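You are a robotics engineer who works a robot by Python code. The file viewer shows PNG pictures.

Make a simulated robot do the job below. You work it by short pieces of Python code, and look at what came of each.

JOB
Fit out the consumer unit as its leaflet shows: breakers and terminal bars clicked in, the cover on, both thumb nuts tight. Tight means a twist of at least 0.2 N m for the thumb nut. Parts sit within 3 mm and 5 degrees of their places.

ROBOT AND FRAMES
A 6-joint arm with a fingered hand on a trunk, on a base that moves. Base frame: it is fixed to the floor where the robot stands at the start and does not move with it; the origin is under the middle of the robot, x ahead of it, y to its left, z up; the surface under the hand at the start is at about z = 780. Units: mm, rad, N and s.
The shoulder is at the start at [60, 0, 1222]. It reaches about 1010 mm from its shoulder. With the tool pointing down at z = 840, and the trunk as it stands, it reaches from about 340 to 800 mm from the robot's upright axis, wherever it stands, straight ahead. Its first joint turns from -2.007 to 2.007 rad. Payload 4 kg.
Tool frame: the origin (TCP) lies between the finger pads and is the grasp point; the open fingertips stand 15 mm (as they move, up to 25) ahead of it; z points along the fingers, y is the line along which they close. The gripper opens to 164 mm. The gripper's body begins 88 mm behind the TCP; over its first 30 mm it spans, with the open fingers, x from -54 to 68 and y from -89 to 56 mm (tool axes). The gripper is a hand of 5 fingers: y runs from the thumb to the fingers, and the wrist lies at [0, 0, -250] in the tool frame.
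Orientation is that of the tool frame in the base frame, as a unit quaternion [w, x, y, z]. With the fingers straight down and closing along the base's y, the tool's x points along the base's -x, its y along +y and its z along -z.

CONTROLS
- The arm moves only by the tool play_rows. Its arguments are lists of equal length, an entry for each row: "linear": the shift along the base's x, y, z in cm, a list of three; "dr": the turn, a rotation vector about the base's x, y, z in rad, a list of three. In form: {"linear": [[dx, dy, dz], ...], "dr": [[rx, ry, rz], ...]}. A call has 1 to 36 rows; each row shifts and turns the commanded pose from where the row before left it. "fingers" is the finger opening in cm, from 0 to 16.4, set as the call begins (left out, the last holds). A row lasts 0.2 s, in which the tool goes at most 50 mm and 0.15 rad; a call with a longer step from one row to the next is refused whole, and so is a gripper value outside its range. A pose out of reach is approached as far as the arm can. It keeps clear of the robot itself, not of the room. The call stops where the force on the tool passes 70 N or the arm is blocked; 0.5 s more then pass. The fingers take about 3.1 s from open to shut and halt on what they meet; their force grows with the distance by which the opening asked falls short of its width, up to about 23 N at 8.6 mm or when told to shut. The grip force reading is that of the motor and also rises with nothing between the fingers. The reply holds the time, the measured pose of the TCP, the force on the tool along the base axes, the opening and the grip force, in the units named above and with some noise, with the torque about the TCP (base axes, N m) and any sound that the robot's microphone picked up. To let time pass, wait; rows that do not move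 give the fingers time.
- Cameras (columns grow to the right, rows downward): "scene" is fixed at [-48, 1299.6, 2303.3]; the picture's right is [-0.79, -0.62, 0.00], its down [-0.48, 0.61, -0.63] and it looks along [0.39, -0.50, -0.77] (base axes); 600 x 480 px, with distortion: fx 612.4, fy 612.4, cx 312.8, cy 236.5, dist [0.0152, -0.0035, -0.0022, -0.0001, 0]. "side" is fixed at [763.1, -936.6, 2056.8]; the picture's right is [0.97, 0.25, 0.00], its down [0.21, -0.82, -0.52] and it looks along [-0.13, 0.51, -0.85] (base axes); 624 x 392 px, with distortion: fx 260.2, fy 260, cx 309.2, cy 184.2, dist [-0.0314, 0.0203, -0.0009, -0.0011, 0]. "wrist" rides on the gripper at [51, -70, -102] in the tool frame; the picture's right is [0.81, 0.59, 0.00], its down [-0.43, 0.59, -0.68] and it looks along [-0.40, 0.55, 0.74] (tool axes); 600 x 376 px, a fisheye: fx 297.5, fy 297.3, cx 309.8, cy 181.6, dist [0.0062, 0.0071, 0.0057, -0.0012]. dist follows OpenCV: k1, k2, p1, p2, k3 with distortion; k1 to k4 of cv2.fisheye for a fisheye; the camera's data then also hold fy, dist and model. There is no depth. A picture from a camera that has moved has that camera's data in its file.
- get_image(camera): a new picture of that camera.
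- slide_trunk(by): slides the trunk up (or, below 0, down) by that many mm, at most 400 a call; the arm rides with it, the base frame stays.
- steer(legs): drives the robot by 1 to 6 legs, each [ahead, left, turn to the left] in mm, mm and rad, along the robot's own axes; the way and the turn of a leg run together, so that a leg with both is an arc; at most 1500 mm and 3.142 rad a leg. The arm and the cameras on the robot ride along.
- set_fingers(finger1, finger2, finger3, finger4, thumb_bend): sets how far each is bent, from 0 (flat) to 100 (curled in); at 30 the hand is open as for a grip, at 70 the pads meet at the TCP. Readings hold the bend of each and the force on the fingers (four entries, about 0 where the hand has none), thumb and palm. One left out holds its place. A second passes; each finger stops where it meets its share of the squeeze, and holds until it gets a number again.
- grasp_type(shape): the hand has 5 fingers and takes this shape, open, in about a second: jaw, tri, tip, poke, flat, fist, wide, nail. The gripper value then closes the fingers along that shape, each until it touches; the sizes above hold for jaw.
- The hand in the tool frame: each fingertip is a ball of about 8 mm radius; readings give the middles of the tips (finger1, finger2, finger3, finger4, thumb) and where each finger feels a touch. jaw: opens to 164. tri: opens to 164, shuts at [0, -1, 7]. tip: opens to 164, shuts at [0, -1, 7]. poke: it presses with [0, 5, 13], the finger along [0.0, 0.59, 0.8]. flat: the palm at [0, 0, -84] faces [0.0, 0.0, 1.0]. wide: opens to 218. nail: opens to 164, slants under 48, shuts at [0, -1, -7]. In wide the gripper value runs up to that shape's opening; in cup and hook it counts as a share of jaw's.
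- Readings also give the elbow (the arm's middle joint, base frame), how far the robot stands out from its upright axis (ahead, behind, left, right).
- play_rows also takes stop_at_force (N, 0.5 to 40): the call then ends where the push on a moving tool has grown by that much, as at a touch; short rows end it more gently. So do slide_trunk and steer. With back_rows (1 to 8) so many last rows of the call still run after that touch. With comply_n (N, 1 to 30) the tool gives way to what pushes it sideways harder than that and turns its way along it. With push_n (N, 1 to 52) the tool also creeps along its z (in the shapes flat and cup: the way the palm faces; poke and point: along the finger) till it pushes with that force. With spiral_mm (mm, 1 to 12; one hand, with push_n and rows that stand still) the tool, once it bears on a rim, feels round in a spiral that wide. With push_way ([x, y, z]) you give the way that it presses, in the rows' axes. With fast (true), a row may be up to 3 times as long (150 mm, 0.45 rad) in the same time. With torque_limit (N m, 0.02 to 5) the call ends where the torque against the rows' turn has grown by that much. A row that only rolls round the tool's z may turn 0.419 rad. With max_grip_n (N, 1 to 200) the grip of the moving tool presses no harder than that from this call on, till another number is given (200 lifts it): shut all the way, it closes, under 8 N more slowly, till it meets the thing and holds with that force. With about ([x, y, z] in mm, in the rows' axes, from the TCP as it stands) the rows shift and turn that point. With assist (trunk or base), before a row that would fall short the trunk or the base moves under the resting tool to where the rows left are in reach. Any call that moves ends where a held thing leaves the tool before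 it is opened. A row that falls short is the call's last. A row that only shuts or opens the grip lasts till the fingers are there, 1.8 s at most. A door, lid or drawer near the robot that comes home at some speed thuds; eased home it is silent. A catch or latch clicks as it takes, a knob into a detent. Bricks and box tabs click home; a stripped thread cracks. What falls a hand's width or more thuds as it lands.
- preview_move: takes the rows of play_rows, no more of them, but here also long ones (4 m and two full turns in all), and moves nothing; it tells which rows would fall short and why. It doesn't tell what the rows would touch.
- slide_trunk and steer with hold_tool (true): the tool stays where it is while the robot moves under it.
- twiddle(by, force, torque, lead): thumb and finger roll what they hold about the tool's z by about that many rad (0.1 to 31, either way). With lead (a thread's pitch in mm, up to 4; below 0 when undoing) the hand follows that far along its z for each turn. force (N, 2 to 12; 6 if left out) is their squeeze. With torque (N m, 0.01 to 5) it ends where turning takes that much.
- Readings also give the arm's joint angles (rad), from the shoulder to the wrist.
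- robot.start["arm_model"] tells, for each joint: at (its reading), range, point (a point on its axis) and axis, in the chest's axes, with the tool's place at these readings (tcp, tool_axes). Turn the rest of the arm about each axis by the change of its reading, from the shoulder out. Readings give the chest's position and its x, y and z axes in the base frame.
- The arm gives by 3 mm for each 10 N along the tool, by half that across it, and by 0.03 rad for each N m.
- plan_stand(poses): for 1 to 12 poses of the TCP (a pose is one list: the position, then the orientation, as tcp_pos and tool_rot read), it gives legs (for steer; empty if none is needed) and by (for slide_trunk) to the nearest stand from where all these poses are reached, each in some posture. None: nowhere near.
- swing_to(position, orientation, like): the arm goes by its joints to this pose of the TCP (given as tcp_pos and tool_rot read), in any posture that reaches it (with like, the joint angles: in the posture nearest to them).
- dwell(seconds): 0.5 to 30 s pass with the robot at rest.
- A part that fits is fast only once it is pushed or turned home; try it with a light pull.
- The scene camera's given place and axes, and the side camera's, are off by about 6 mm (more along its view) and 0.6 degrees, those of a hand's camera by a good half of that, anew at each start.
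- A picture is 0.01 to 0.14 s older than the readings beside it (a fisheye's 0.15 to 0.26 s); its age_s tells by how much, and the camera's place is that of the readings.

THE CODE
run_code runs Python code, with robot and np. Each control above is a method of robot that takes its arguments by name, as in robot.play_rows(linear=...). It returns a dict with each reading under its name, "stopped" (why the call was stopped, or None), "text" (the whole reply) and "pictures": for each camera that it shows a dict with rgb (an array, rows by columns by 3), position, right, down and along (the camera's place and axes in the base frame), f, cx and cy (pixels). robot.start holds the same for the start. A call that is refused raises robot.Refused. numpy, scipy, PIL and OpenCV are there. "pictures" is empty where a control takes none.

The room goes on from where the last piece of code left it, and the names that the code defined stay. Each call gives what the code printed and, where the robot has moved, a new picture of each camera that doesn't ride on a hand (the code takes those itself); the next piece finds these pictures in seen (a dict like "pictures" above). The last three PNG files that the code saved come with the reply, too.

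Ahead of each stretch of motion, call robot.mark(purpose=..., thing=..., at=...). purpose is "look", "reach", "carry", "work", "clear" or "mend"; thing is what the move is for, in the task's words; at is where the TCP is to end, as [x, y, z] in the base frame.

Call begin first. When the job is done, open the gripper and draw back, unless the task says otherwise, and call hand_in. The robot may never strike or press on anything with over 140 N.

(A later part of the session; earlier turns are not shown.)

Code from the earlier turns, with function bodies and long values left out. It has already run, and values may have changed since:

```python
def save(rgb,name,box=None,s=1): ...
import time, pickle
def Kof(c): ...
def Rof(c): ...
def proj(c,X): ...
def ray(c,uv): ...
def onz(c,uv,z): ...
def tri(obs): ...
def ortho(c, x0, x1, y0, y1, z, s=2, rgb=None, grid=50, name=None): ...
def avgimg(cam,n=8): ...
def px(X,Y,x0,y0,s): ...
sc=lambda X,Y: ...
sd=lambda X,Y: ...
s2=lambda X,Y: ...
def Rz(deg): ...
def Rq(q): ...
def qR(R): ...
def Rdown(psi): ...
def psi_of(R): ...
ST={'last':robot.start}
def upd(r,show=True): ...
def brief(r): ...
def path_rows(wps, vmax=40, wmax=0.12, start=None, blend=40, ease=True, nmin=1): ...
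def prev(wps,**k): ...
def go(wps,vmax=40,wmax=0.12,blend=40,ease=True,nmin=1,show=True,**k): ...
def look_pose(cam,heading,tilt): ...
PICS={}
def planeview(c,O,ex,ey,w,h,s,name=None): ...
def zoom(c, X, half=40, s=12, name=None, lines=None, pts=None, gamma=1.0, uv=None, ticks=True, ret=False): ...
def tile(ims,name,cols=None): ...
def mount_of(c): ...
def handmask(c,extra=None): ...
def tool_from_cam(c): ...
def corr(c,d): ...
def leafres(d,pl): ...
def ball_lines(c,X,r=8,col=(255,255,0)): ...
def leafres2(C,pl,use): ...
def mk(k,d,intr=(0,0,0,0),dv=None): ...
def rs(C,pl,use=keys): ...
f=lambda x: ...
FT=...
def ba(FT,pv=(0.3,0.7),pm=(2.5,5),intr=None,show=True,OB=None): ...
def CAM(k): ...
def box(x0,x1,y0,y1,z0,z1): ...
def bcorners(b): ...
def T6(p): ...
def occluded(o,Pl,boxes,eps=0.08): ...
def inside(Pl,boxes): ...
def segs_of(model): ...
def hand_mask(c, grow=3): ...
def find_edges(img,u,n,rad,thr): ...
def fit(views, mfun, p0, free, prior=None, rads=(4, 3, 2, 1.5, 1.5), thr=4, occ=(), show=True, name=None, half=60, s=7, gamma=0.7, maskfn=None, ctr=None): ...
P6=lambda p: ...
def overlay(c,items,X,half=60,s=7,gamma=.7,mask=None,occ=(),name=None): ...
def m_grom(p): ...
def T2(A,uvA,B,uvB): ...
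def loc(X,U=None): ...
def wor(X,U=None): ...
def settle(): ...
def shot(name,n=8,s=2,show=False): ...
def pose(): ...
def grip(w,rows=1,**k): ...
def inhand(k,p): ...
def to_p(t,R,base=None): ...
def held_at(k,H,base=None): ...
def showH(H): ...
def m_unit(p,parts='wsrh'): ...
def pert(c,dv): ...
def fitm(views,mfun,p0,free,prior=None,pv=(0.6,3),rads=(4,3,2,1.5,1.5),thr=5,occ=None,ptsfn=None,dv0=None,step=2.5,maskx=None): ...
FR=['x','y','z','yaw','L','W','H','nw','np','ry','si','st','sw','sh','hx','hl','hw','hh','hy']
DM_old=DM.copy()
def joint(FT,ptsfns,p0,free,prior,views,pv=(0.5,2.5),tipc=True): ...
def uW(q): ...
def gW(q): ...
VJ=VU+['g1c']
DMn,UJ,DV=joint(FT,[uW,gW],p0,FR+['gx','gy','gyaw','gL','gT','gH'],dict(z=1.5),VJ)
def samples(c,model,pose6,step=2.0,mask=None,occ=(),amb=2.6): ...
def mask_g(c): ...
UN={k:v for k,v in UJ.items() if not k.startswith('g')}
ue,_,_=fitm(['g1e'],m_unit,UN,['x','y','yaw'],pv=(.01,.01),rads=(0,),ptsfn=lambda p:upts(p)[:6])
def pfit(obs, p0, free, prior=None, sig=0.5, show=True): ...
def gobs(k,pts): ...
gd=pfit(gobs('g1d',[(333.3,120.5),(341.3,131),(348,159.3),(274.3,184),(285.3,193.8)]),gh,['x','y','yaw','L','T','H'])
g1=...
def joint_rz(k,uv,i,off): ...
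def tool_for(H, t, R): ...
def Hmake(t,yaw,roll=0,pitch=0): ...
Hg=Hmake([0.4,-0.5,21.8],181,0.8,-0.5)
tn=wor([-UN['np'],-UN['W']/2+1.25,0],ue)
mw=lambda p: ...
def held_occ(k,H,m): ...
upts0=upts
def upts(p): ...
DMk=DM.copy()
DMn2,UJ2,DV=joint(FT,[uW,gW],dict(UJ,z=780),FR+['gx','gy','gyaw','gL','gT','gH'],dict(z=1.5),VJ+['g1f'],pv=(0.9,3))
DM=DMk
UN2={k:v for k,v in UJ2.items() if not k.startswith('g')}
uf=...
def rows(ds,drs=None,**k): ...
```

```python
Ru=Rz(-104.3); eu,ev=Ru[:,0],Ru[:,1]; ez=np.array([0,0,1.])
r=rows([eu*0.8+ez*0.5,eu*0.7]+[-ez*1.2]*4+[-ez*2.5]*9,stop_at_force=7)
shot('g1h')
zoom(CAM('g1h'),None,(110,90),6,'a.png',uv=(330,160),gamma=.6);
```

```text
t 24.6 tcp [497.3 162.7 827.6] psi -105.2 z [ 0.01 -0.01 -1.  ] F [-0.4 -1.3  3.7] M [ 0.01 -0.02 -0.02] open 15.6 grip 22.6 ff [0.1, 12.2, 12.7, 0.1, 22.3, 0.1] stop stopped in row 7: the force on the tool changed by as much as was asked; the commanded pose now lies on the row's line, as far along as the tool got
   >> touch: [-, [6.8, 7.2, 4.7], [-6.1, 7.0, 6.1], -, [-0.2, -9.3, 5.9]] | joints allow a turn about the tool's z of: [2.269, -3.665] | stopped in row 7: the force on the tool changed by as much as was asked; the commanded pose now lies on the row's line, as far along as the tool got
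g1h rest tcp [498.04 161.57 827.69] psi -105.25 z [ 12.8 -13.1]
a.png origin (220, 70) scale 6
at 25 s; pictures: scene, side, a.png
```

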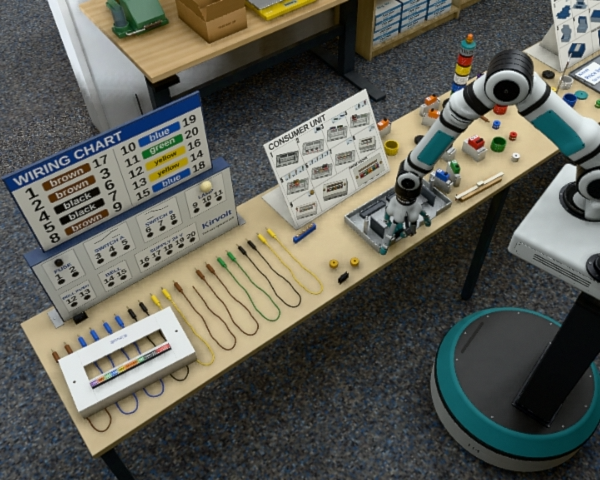

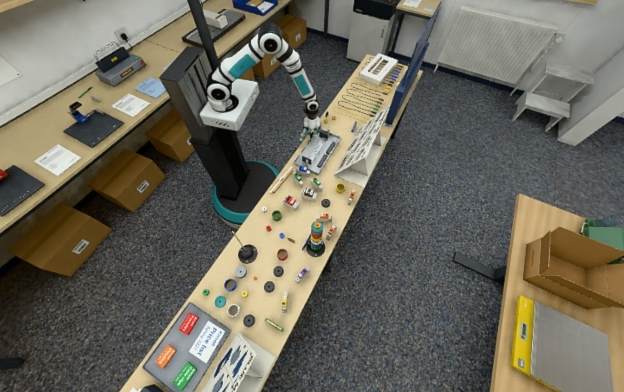

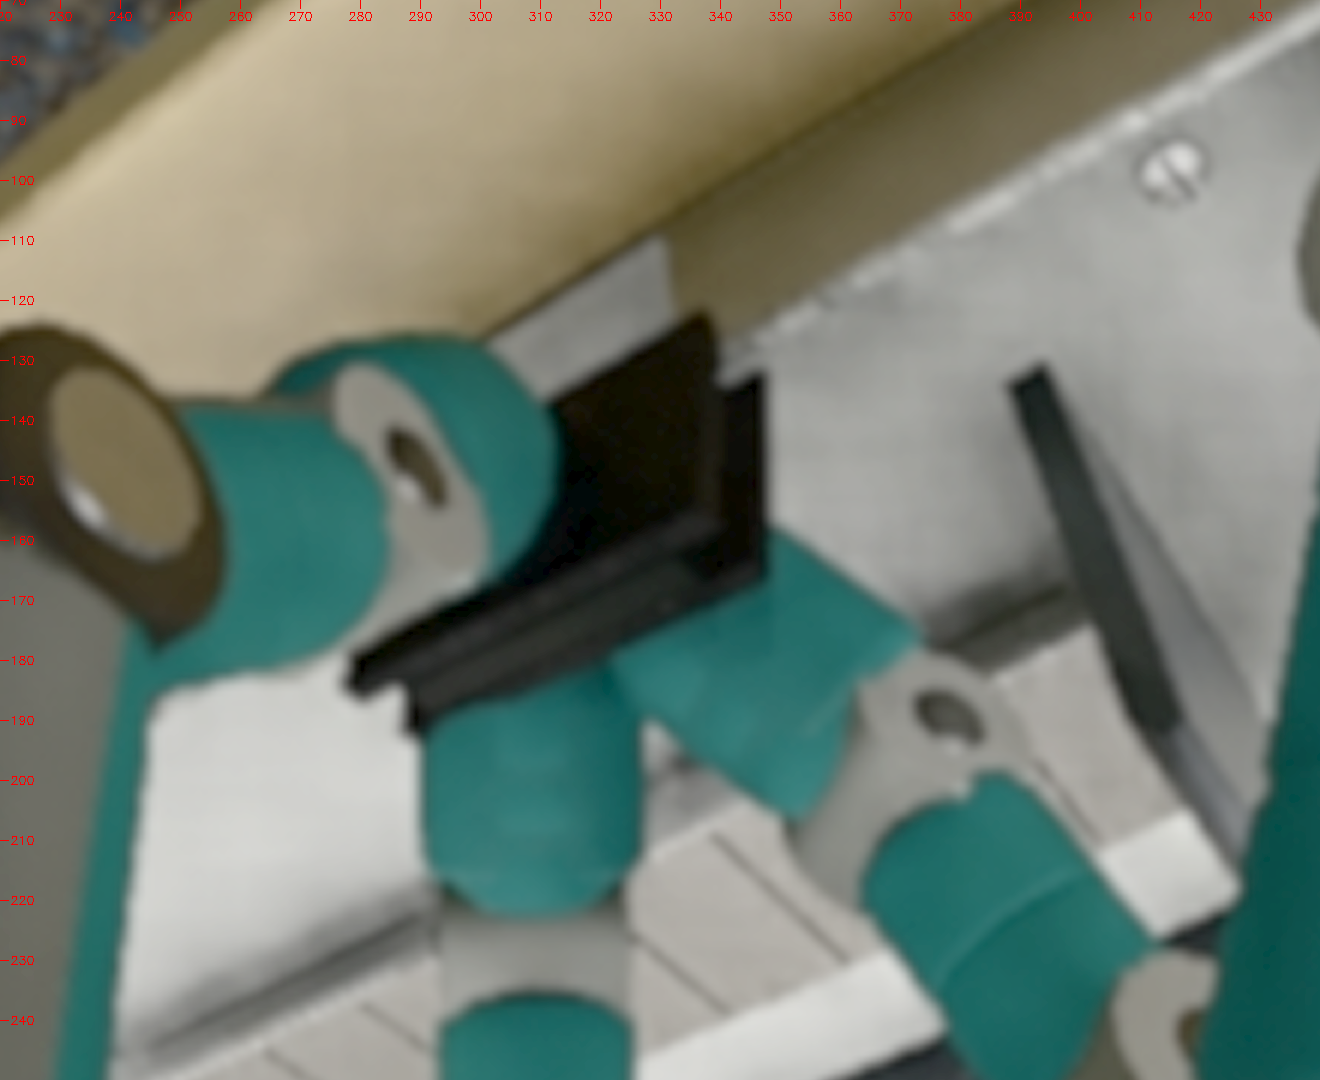

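```python
G0=dict(gd,L=36.6,T=8.8,H=23.2)
g2=pfit(gobs('g1h',[(337.2,121.7),(346.8,131.5),(348.2,165.8),(277.2,184.3),(288.3,193.7)]),dict(held_at('g1h',Hg,G0)),['x','y','z','yaw','roll','pitch'],dict(x=.7,y=3,z=1.5,yaw=1.5,roll=3,pitch=15))
Hg2=inhand('g1h',g2); showH(Hg2)
def cl(k,pts):
    def f(p):
        L,W,H,t,fl=p['L']/2,p['W']/2,p['H'],p['t'],p['fl']; n=p['nw']/2; q=p['np']; si,so=p['si'],p['si']+p['st']; sf=p['ry']-p['sw']/2
        Xs=[(-q-n,-W,fl),(-si,sf,fl),(-so,sf,fl),(-si,sf,p['sh']),(-so,sf,p['sh']),SCR]
        return [(k,X,uv) for X,uv in zip(Xs,pts) if uv is not None]
    return f
SCR=loc(onz(CAM('g1f'),(410.6,89.6),uf['z']+4.5),uf); print(SCR)
for k,pts in (('g1g',[(327.7,108.5),(384.2,133.8),(390.3,130),(406.7,192.5),(412.7,189.3),(411.8,98.2)]),('g1h',[(331.0,109),(387.6,134),(393.8,130.2),(411.3,194.5),(417,191),(415.2,98.5)])):
    uh=pfit(cl(k,pts),uf,['x','y','z']); print(k,'tool in unit frame',loc(tool_from_cam(CAM(k))[0],uh))
print('g1f',loc(tool_from_cam(CAM('g1f'))[0],uf))
t,R=T6(P6(g2)); 
for s_ in(1,-1): print('core corner',loc(t+R@np.array([s_*14.8,0,0]),uh))
print('notch',-uh['np']-uh['nw']/2,-uh['np']+uh['nw']/2,'wall',-uh['W']/2+1.25)
overlay('g1h',[(m_unit(uh,'ws'),P6(uh)),(m_grom(g2),P6(g2))],P6(g2)[:3],(70,60),9,.55,name='a.png');
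```

```text
pfit x=498.80(0.33) y=164.25(0.41) z=806.22(0.57) yaw=77.32(0.69) roll=0.55(0.96) pitch=-7.45(0.72) res [0.9, 0.3, -0.9, -0.6, 0.1, 0.0, -0.5, 0.0, 0.1, 0.1]
in hand t [ 2.98 -0.32 21.44] rot(deg) [-177.54    1.43   -8.01]
[-133.97  -63.26    4.93]
pfit x=559.34(0.42) y=70.73(0.22) z=784.09(0.55) res [-0.8, 0.9, 1.1, -0.7, 0.1, 0.2, -0.3, -0.1, 0.3, -0.2, -0.3, -0.0]
g1g tool in unit frame [-75.65 -82.14  45.94]
pfit x=559.26(0.41) y=69.37(0.22) z=783.87(0.53) res [-1.0, 0.5, 1.2, -0.4, 0.1, 0.6, -0.7, -0.4, 0.3, -0.2, 0.3, 0.0]
g1h tool in unit frame [-73.9  -82.29  43.99]
g1f [-73.58 -81.7   54.05]
core corner [-91.43 -82.64  24.5 ]
core corner [-62.11 -81.75  20.55]
notch -89.69186816388245 -59.52166751572037 wall -83.02239449506794
at 25 s; pictures: a.png
```

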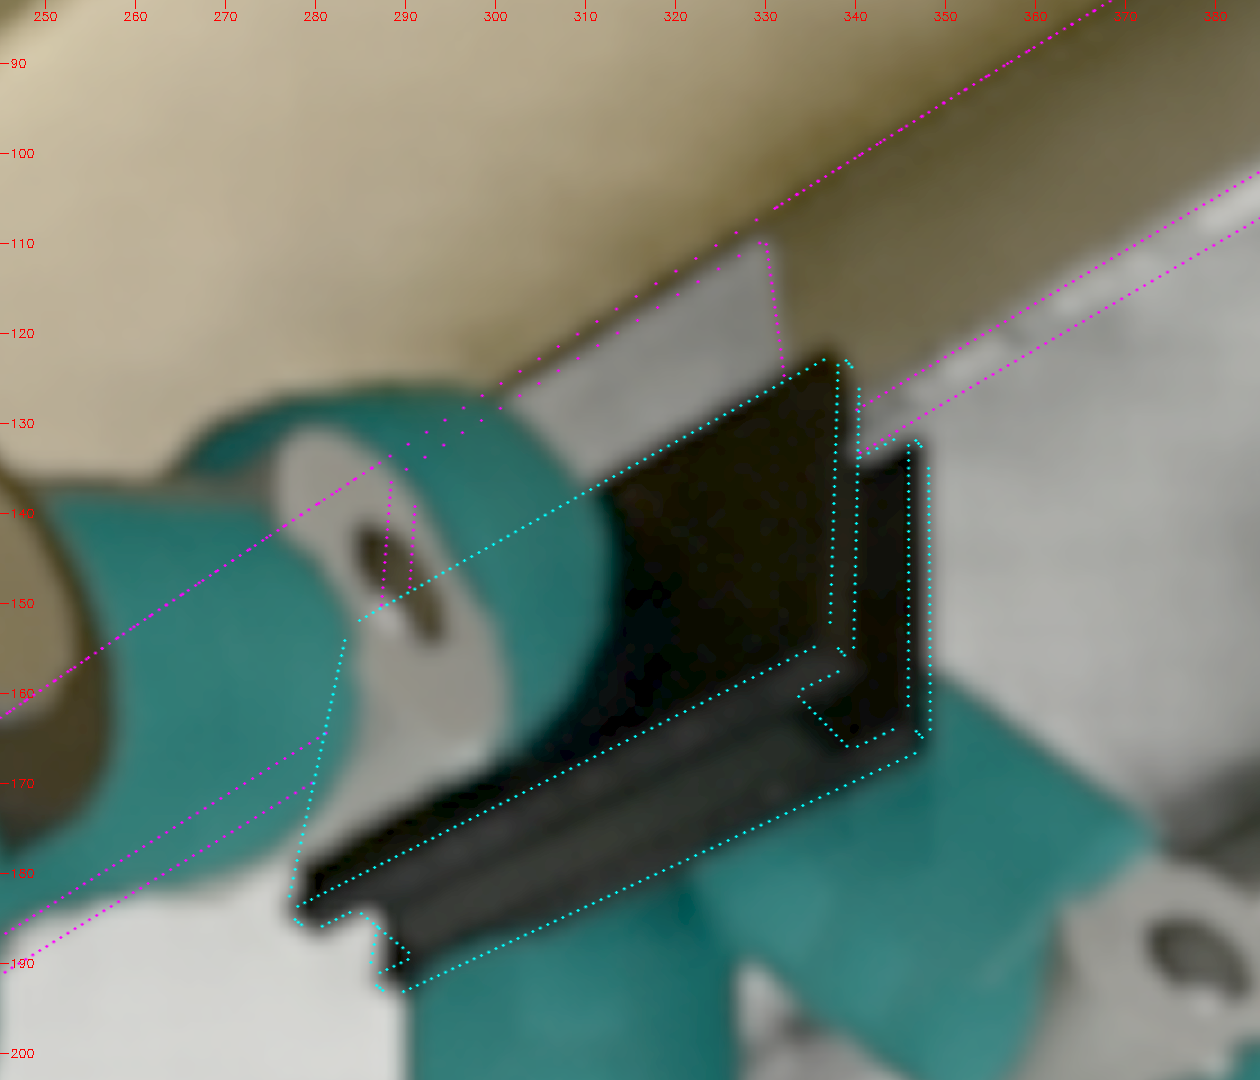

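```python
def shot(name,n=8,s=2,show=False,wait=0.5):
    if wait: upd(robot.dwell(seconds=wait))
    c=avgimg('wrist',n); c['state']={k:v for k,v in ST['last'].items() if k not in('pictures',)}; PICS[name]=c
    pickle.dump(PICS,open('pics.pkl','wb')); p,R=tool_from_cam(c); ST['rest']=(ST['last']['time_s'],p,R)
    print(name,'rest tcp',p,'psi %.2f'%psi_of(R),'z',(R[:,2]*1000).round(1)[:2])
    if show: save(c['rgb'],name+'.png',None,s)
    return c
shot('g1i'); print(ST['last']['fingertips'])
zoom(CAM('g1i'),None,(110,90),6,'a.png',uv=(330,160),gamma=.6);
overlay('g1i',[(m_unit(UN2,'wsh'),P6(UN2))],wor([-70,-40,20]),(125,130),5,.8,name='b.png');
```

```text
t 25.2 tcp [497.2 162.5 827.7] psi -105.3 z [ 0.01 -0.01 -1.  ] F [ 0.2 -1.6  2.5] M [ 0.02  0.   -0.01] open 15.5 grip 23.5 ff [0.0, 13.0, 12.0, 0.0, 21.9, 0.0] stop None
   >> mean force: [-0.08, -0.84, 3.08] | touch: [-, [8.4, 6.5, 4.9], [-5.1, 7.0, 5.6], -, [-0.7, -9.3, 6.1]]
g1i rest tcp [498.   161.42 827.7 ] psi -105.28 z [ 12.7 -13.3]
[[96.3, -31.6, 3.1], [7.6, 11.7, 6.1], [-7.0, 9.2, 6.8], [-89.4, -28.6, 5.4], [0.2, -13.0, 5.2]]
a.png origin (220, 70) scale 6
at 25 s; pictures: scene, side, a.png, b.png
```

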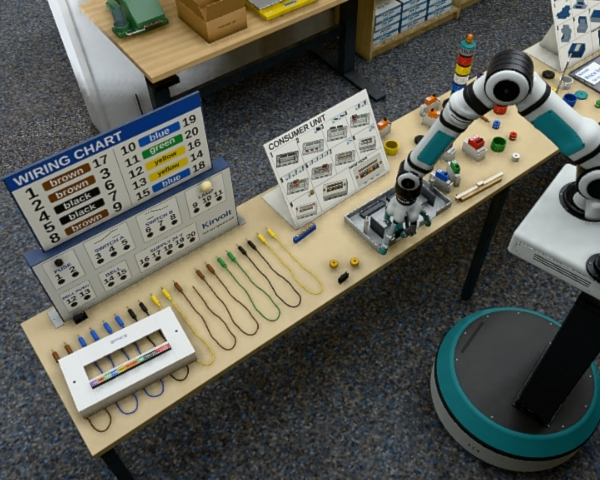

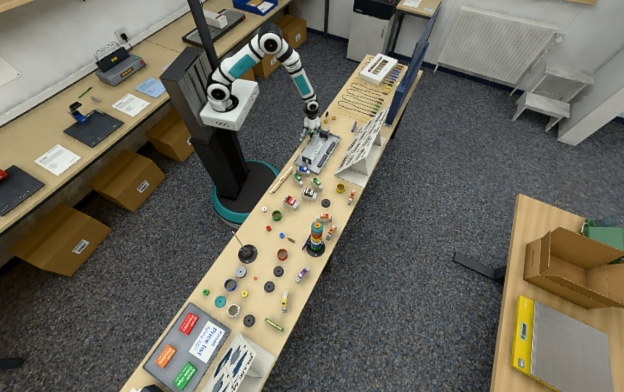

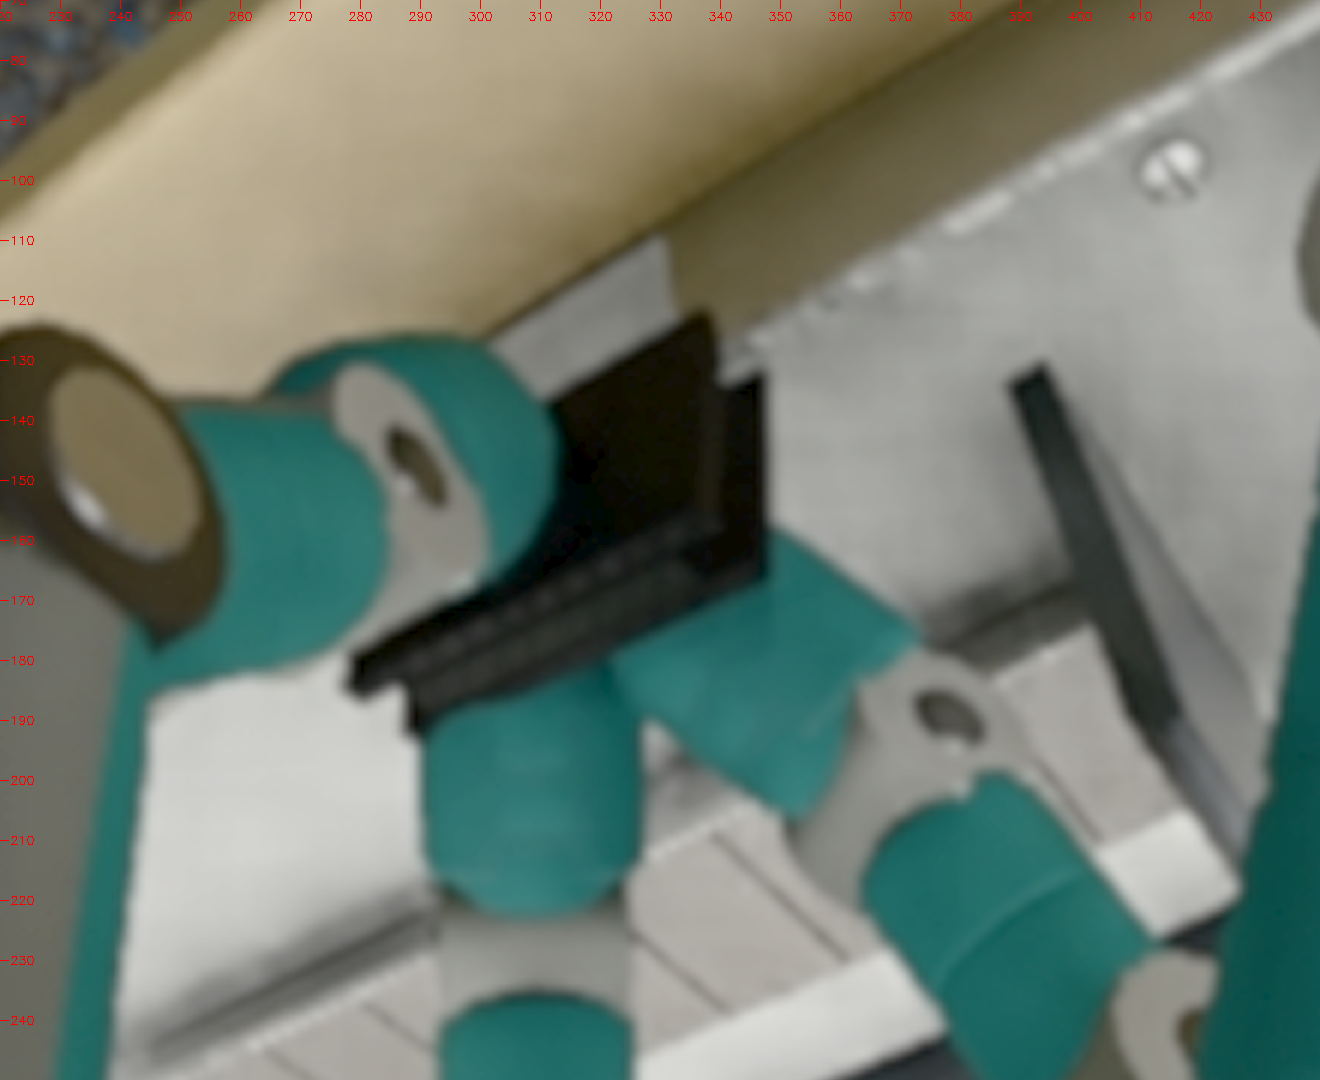

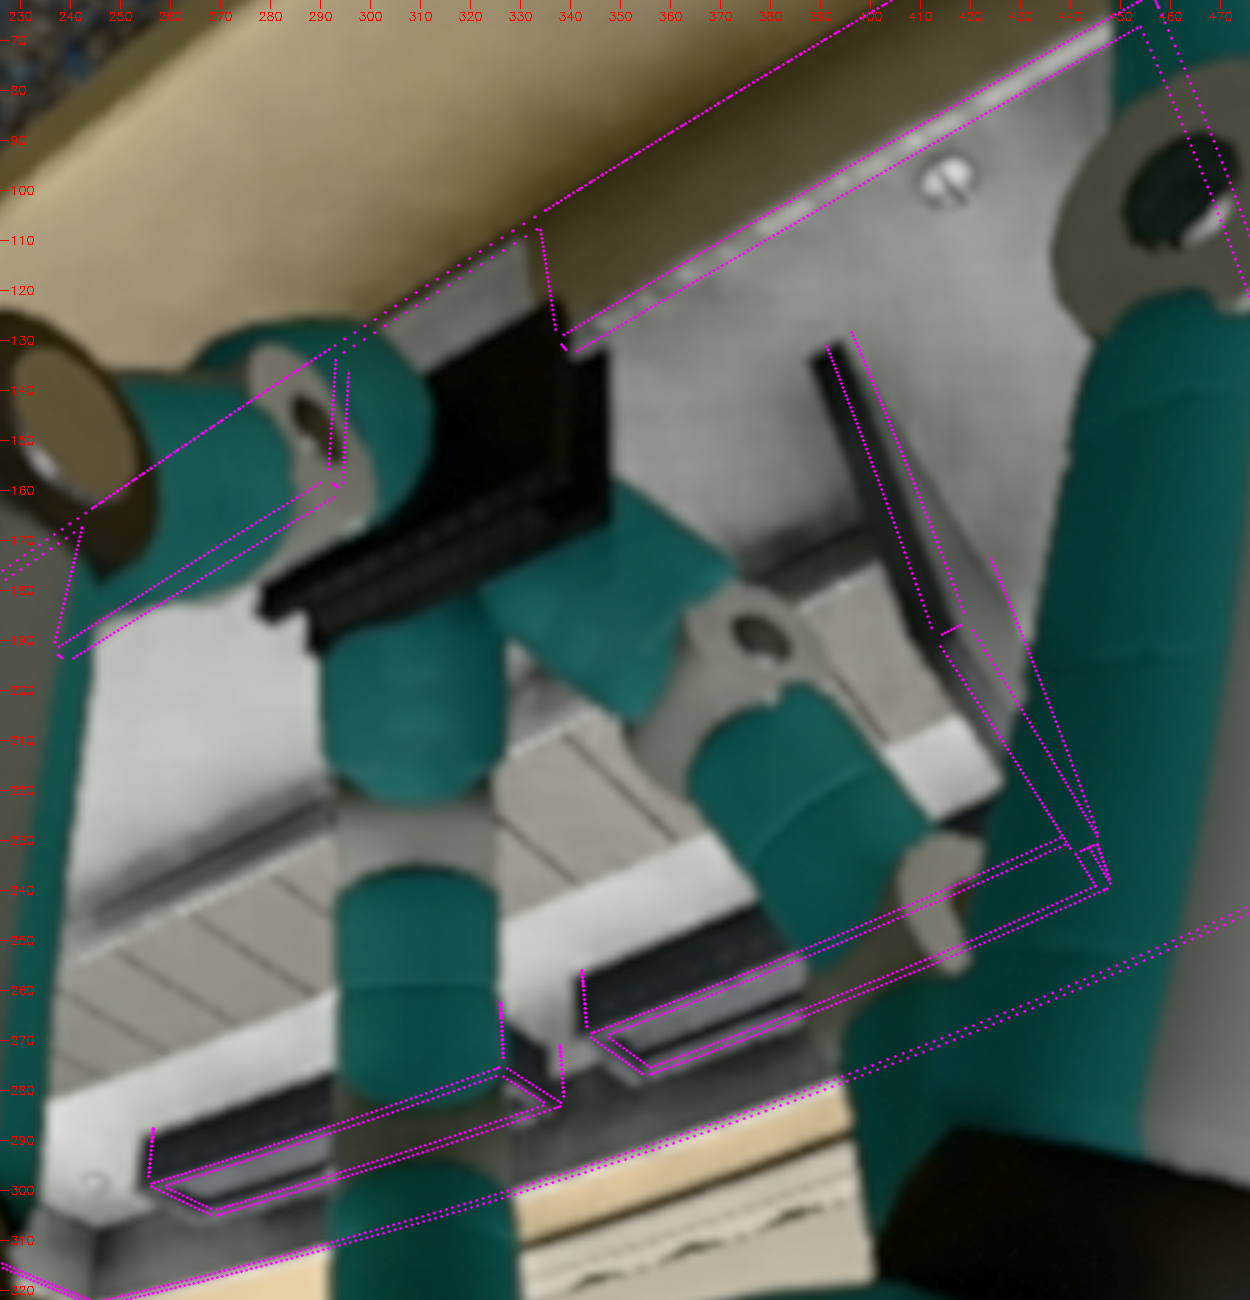

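```python
robot.mark(purpose='mend',thing='grommet',at=[498,160,832])
t,R=T6(P6(held_at('g1i',Hg2)))
pt,Rt=tool_for(Hg2,t+eu*1.7-ev*0.4+ez*4.2,T6([0,0,0,76.0,0.3,-0.7])[1]); print(pt,Rt[:,2])
p,Rc=pose()
go([(p+ez*2.2,None),(pt,Rt)],vmax=2.2,wmax=0.04,blend=0,ease=False)
shot('g1j')
overlay('g1j',[(m_unit(uh,'ws'),P6(uh)),(m_grom(g2),P6(held_at('g1j',Hg2)))],P6(g2)[:3],(90,70),8,.55,name='a.png');
```

```text
[497.66 162.37 832.07] [-0.01 -0.13 -0.99]
t 26.2 tcp [497.6 163.4 831.3] psi -106.5 z [-0.01 -0.12 -0.99] F [0.8 0.4 0.5] M [0.01 0.01 0.01] open 14.4 grip 15.9 ff [0.0, 9.0, 8.0, 0.1, 15.4, 0.1] stop None
   >> touch: [-, [8.8, 5.4, 6.1], [-5.2, 7.2, 6.0], -, [1.2, -9.2, 6.0]] | joints allow a turn about the tool's z of: [2.094, -3.84]
t 26.7 tcp [497.6 163.1 831.3] psi -106.5 z [-0.01 -0.13 -0.99] F [-0.2  0.1  0.2] M [-0.02 -0.02  0.  ] open 14.4 grip 15.7 ff [0.0, 8.9, 8.1, 0.0, 15.3, 0.0] stop None
   >> mean force: [-0.34, -0.15, -0.09] | touch: [-, [9.2, 5.9, 5.2], [-4.4, 6.6, 5.8], -, [0.9, -8.7, 5.9]]
g1j rest tcp [496.57 163.09 832.59] psi -106.43 z [ -10.9 -127.8]
at 27 s; pictures: scene, side, a.png
```

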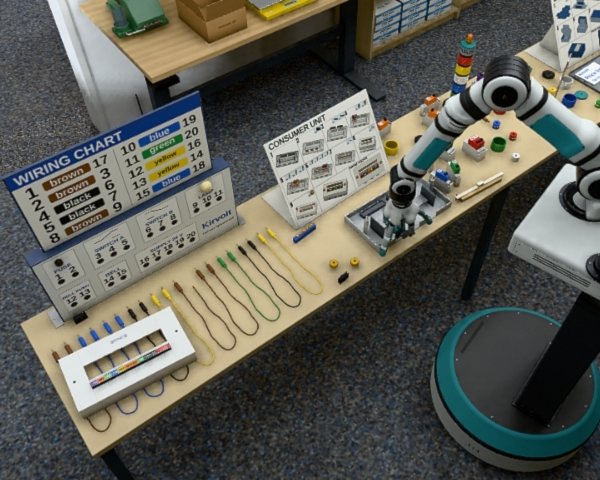

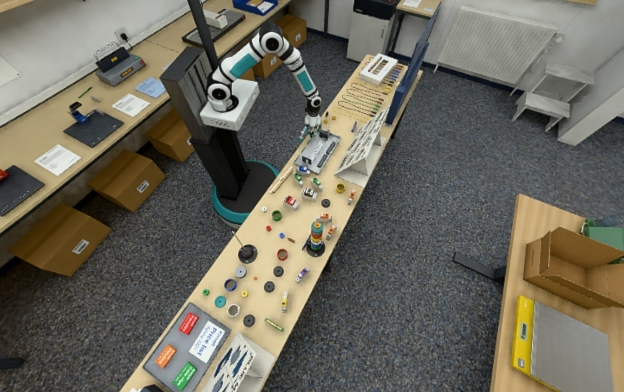

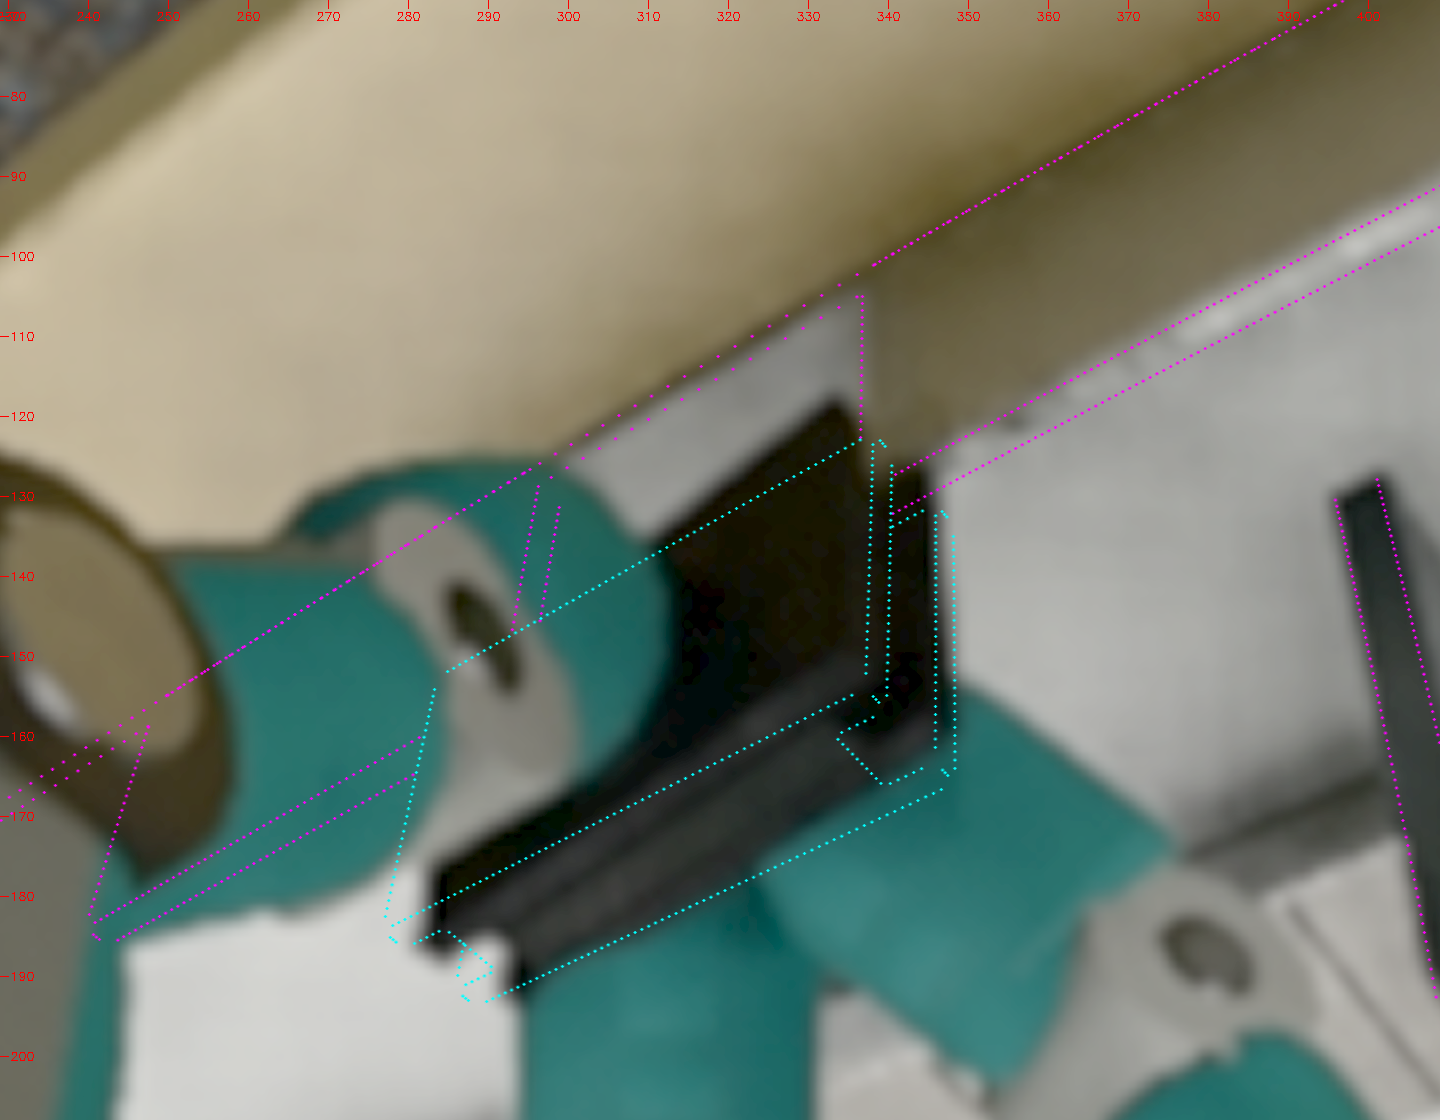

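```python
zoom(CAM('g1j'),None,(50,50),12,'b.png',uv=(315,155),gamma=.5);
g3=pfit(gobs('g1j',[(333.5,117.0),(344,125.3),(347,159.5),(280.8,186.5),(293,193.8)]),dict(held_at('g1j',Hg2,G0)),['x','y','z','yaw','roll','pitch'],dict(x=1,y=3,z=1.5,yaw=15,roll=5,pitch=15))
Hg3=inhand('g1j',g3); showH(Hg3); print(ST['last']['fingertips'])
overlay('g1j',[(m_grom(g3),P6(g3))],P6(g3)[:3],(55,60),9,.5,name='a.png');
```

```text
b.png origin (265, 105) scale 12
pfit x=496.33(0.34) y=164.05(0.51) z=810.48(0.58) yaw=84.06(0.69) roll=0.92(0.92) pitch=-0.22(0.73) res [0.5, 0.2, -0.6, -0.1, -0.0, 0.1, -0.4, -0.5, 0.6, 0.5]
in hand t [ 3.62 -1.07 21.81] rot(deg) [-169.43    1.06   -7.59]
[[96.3, -31.6, 3.1], [9.7, 11.6, 6.4], [-6.4, 11.0, 6.4], [-91.0, -29.1, 5.5], [-0.3, -14.2, 5.8]]
at 27 s; pictures: b.png, a.png
```

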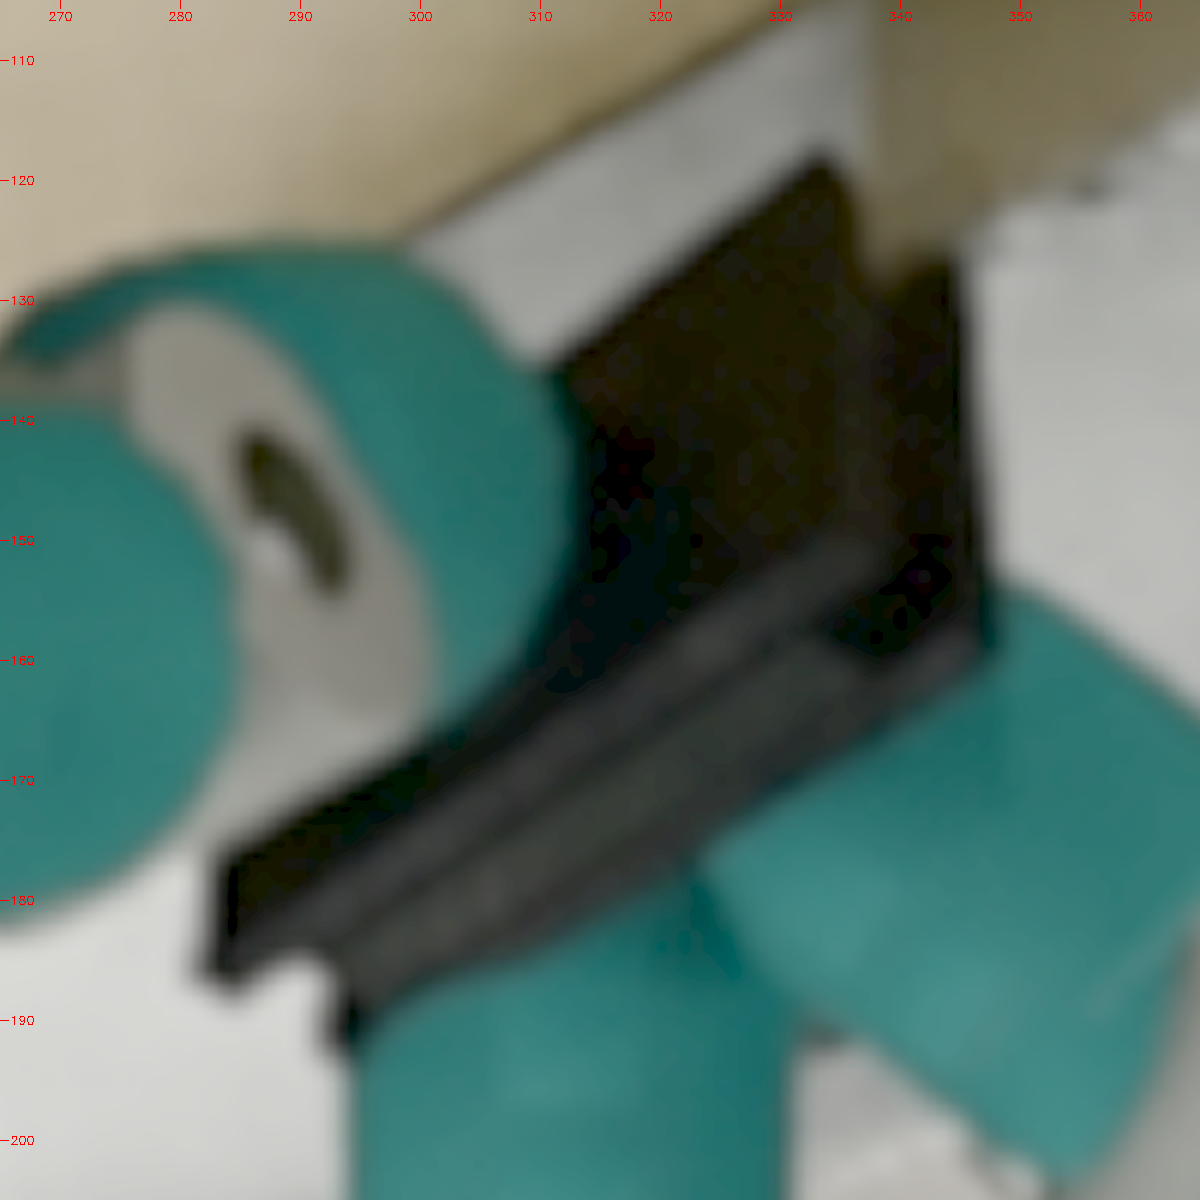

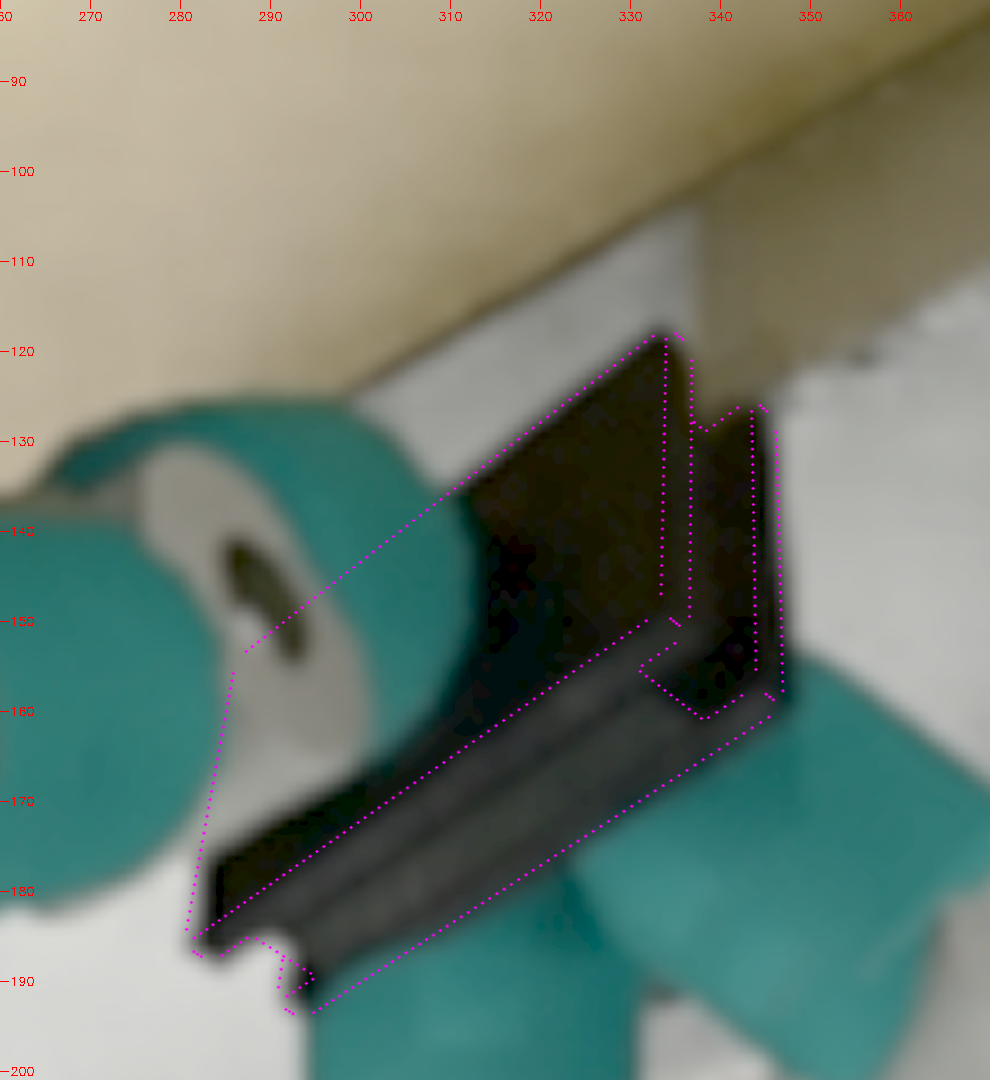

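```python
uj=dict(uh); d=-eu*0.6-ev*0.2; uj['x']+=d[0]; uj['y']+=d[1]
print('grommet in unit frame',loc(P6(g3)[:3],uj))
tgt=wor([-74.6,-83.0,0],uj); tgt[2]=g3['z']
pt,Rt=tool_for(Hg3,tgt,T6([0,0,0,76.2,0.3,0])[1]); print(pt,Rt[:,2])
go([(pt,Rt)],vmax=2,wmax=0.05,blend=0,ease=False)
shot('g1k')
overlay('g1k',[(m_unit(uj,'ws'),P6(uj)),(m_grom(g3),P6(held_at('g1k',Hg3)))],P6(g3)[:3],(90,70),8,.55,name='a.png');
```

```text
grommet in unit frame [-75.34 -84.34  26.78]
[497.28 162.07 832.6 ] [-0.02 -0.13 -0.99]
t 27.8 tcp [498.  162.3 831.2] psi -114.4 z [-0.02 -0.13 -0.99] F [ 0.6  0.4 -0.9] M [0.   0.01 0.  ] open 14.4 grip 16.4 ff [0.0, 8.4, 8.5, 0.0, 15.0, 0.0] stop None
   >> touch: [-, [7.8, 5.9, 6.0], [-4.5, 7.7, 6.2], -, [0.8, -8.6, 6.2]] | joints allow a turn about the tool's z of: [1.92, -4.014]
t 28.3 tcp [498.1 162.3 831.2] psi -114.4 z [-0.02 -0.13 -0.99] F [ 0.3 -0.5  0.1] M [0.   0.03 0.  ] open 14.4 grip 16.1 ff [0.0, 8.5, 8.5, 0.0, 14.9, 0.0] stop None
   >> mean force: [-0.03, -0.01, -0.31] | touch: [-, [8.1, 5.6, 6.3], [-4.3, 7.0, 5.0], -, [0.1, -9.5, 5.7]]
g1k rest tcp [497.72 162.57 831.06] psi -114.23 z [ -21.9 -129.8]
at 28 s; pictures: scene, side, a.png
```

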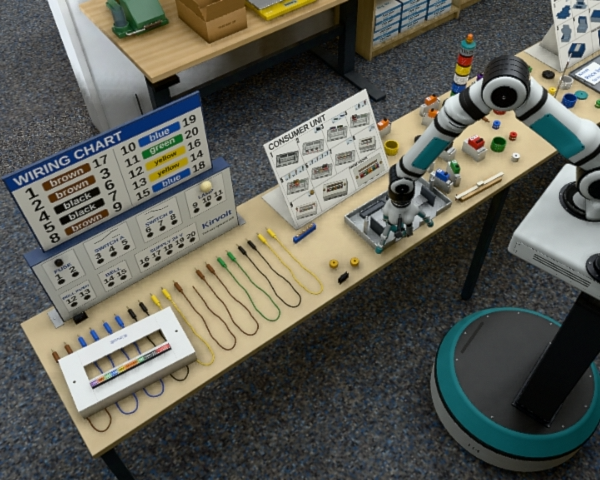

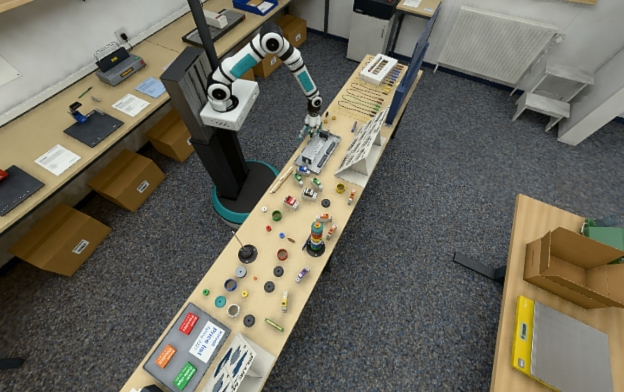

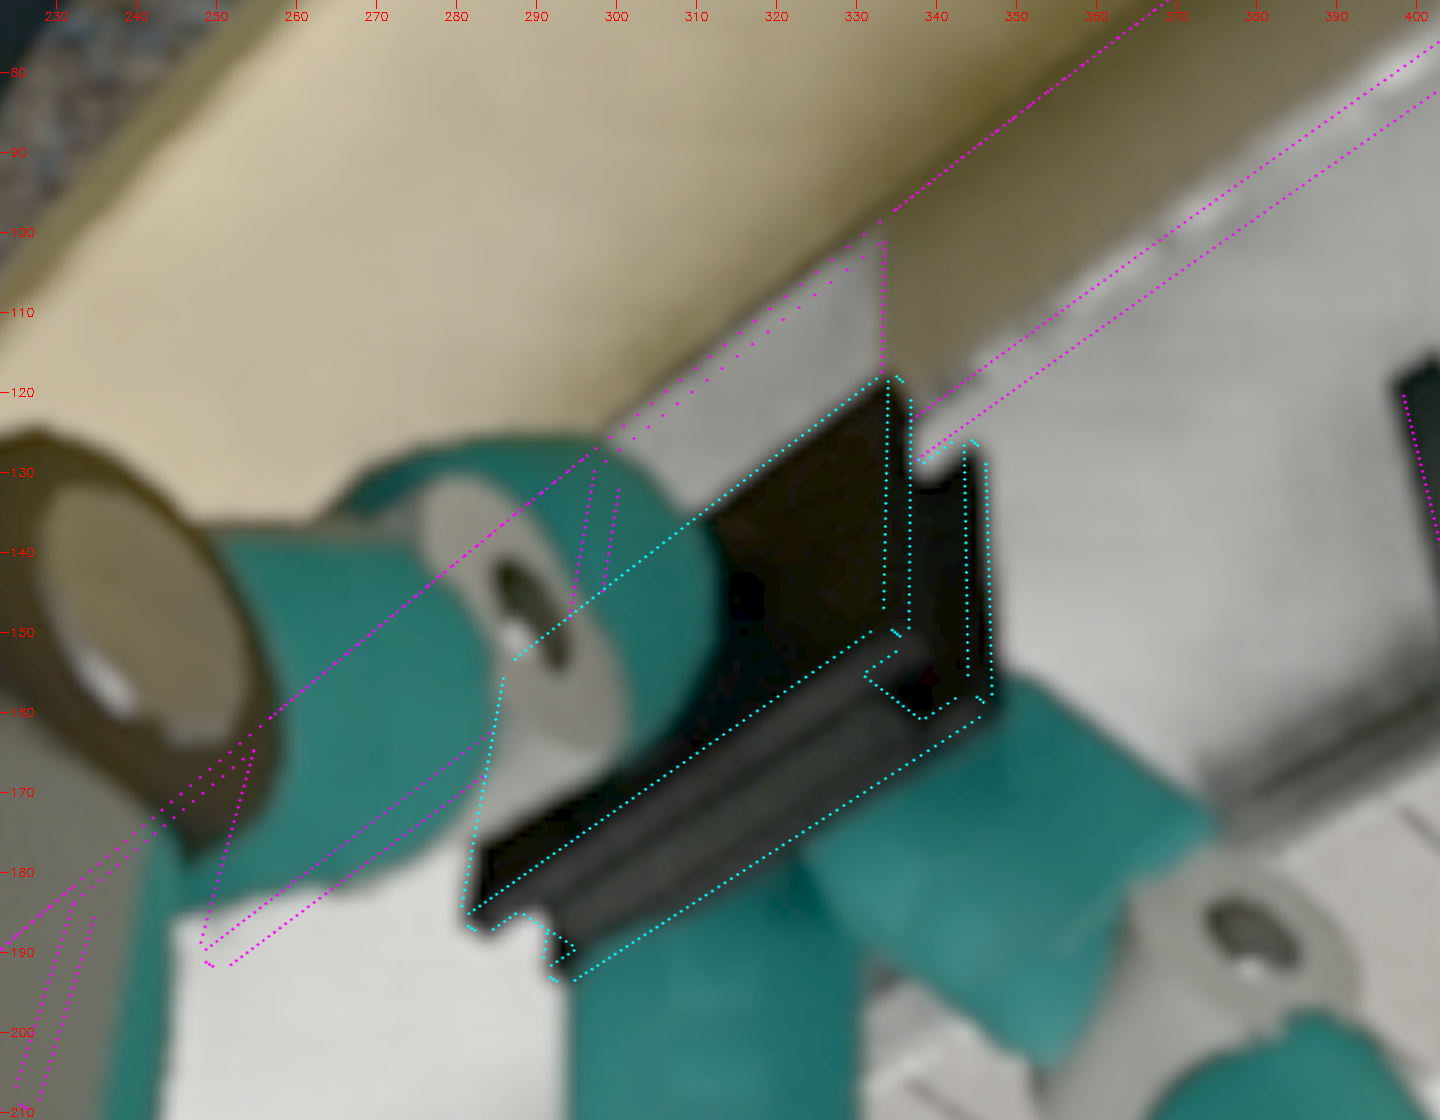

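```python
robot.mark(purpose='work',thing='grommet',at=[497,161,810])
r=rows([eu*0.7-ez*0.3]+[-ez*1.0]*5+[-ez*2]*7,stop_at_force=5)
shot('g1l')
zoom(CAM('g1l'),None,(110,90),6,'a.png',uv=(330,160),gamma=.6);
```

```text
t 30.2 tcp [498.9 162.4 828.7] psi -114.4 z [-0.02 -0.13 -0.99] F [-0.6 -0.8 -0.1] M [-0.03  0.    0.  ] open 15.1 grip 23.5 ff [0.1, 12.3, 12.8, 0.0, 21.6, 0.0] stop stopped in row 7: the force on the tool changed by as much as was asked; the commanded pose now lies on the row's line, as far along as the tool got
   >> touch: [-, [6.8, 7.0, 5.8], [-4.5, 7.0, 6.2], -, [1.1, -7.3, 6.3]] | joints allow a turn about the tool's z of: [1.92, -4.014] | stopped in row 7: the force on the tool changed by as much as was asked; the commanded pose now lies on the row's line, as far along as the tool got
t 30.7 tcp [499.2 161.8 827.9] psi -114.4 z [-0.02 -0.13 -0.99] F [-0.5 -0.2  0.1] M [0.02 0.01 0.01] open 14.7 grip 16.6 ff [0.0, 9.0, 8.1, 0.1, 15.0, 0.0] stop None
   >> mean force: [-0.42, 0.17, -0.27] | touch: [-, [8.8, 6.9, 6.1], [-4.9, 6.5, 7.5], -, [1.4, -8.5, 5.8]]
g1l rest tcp [499.05 161.98 829.09] psi -114.33 z [ -22.2 -127.9]
a.png origin (220, 70) scale 6
at 31 s; pictures: scene, side, a.png
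```

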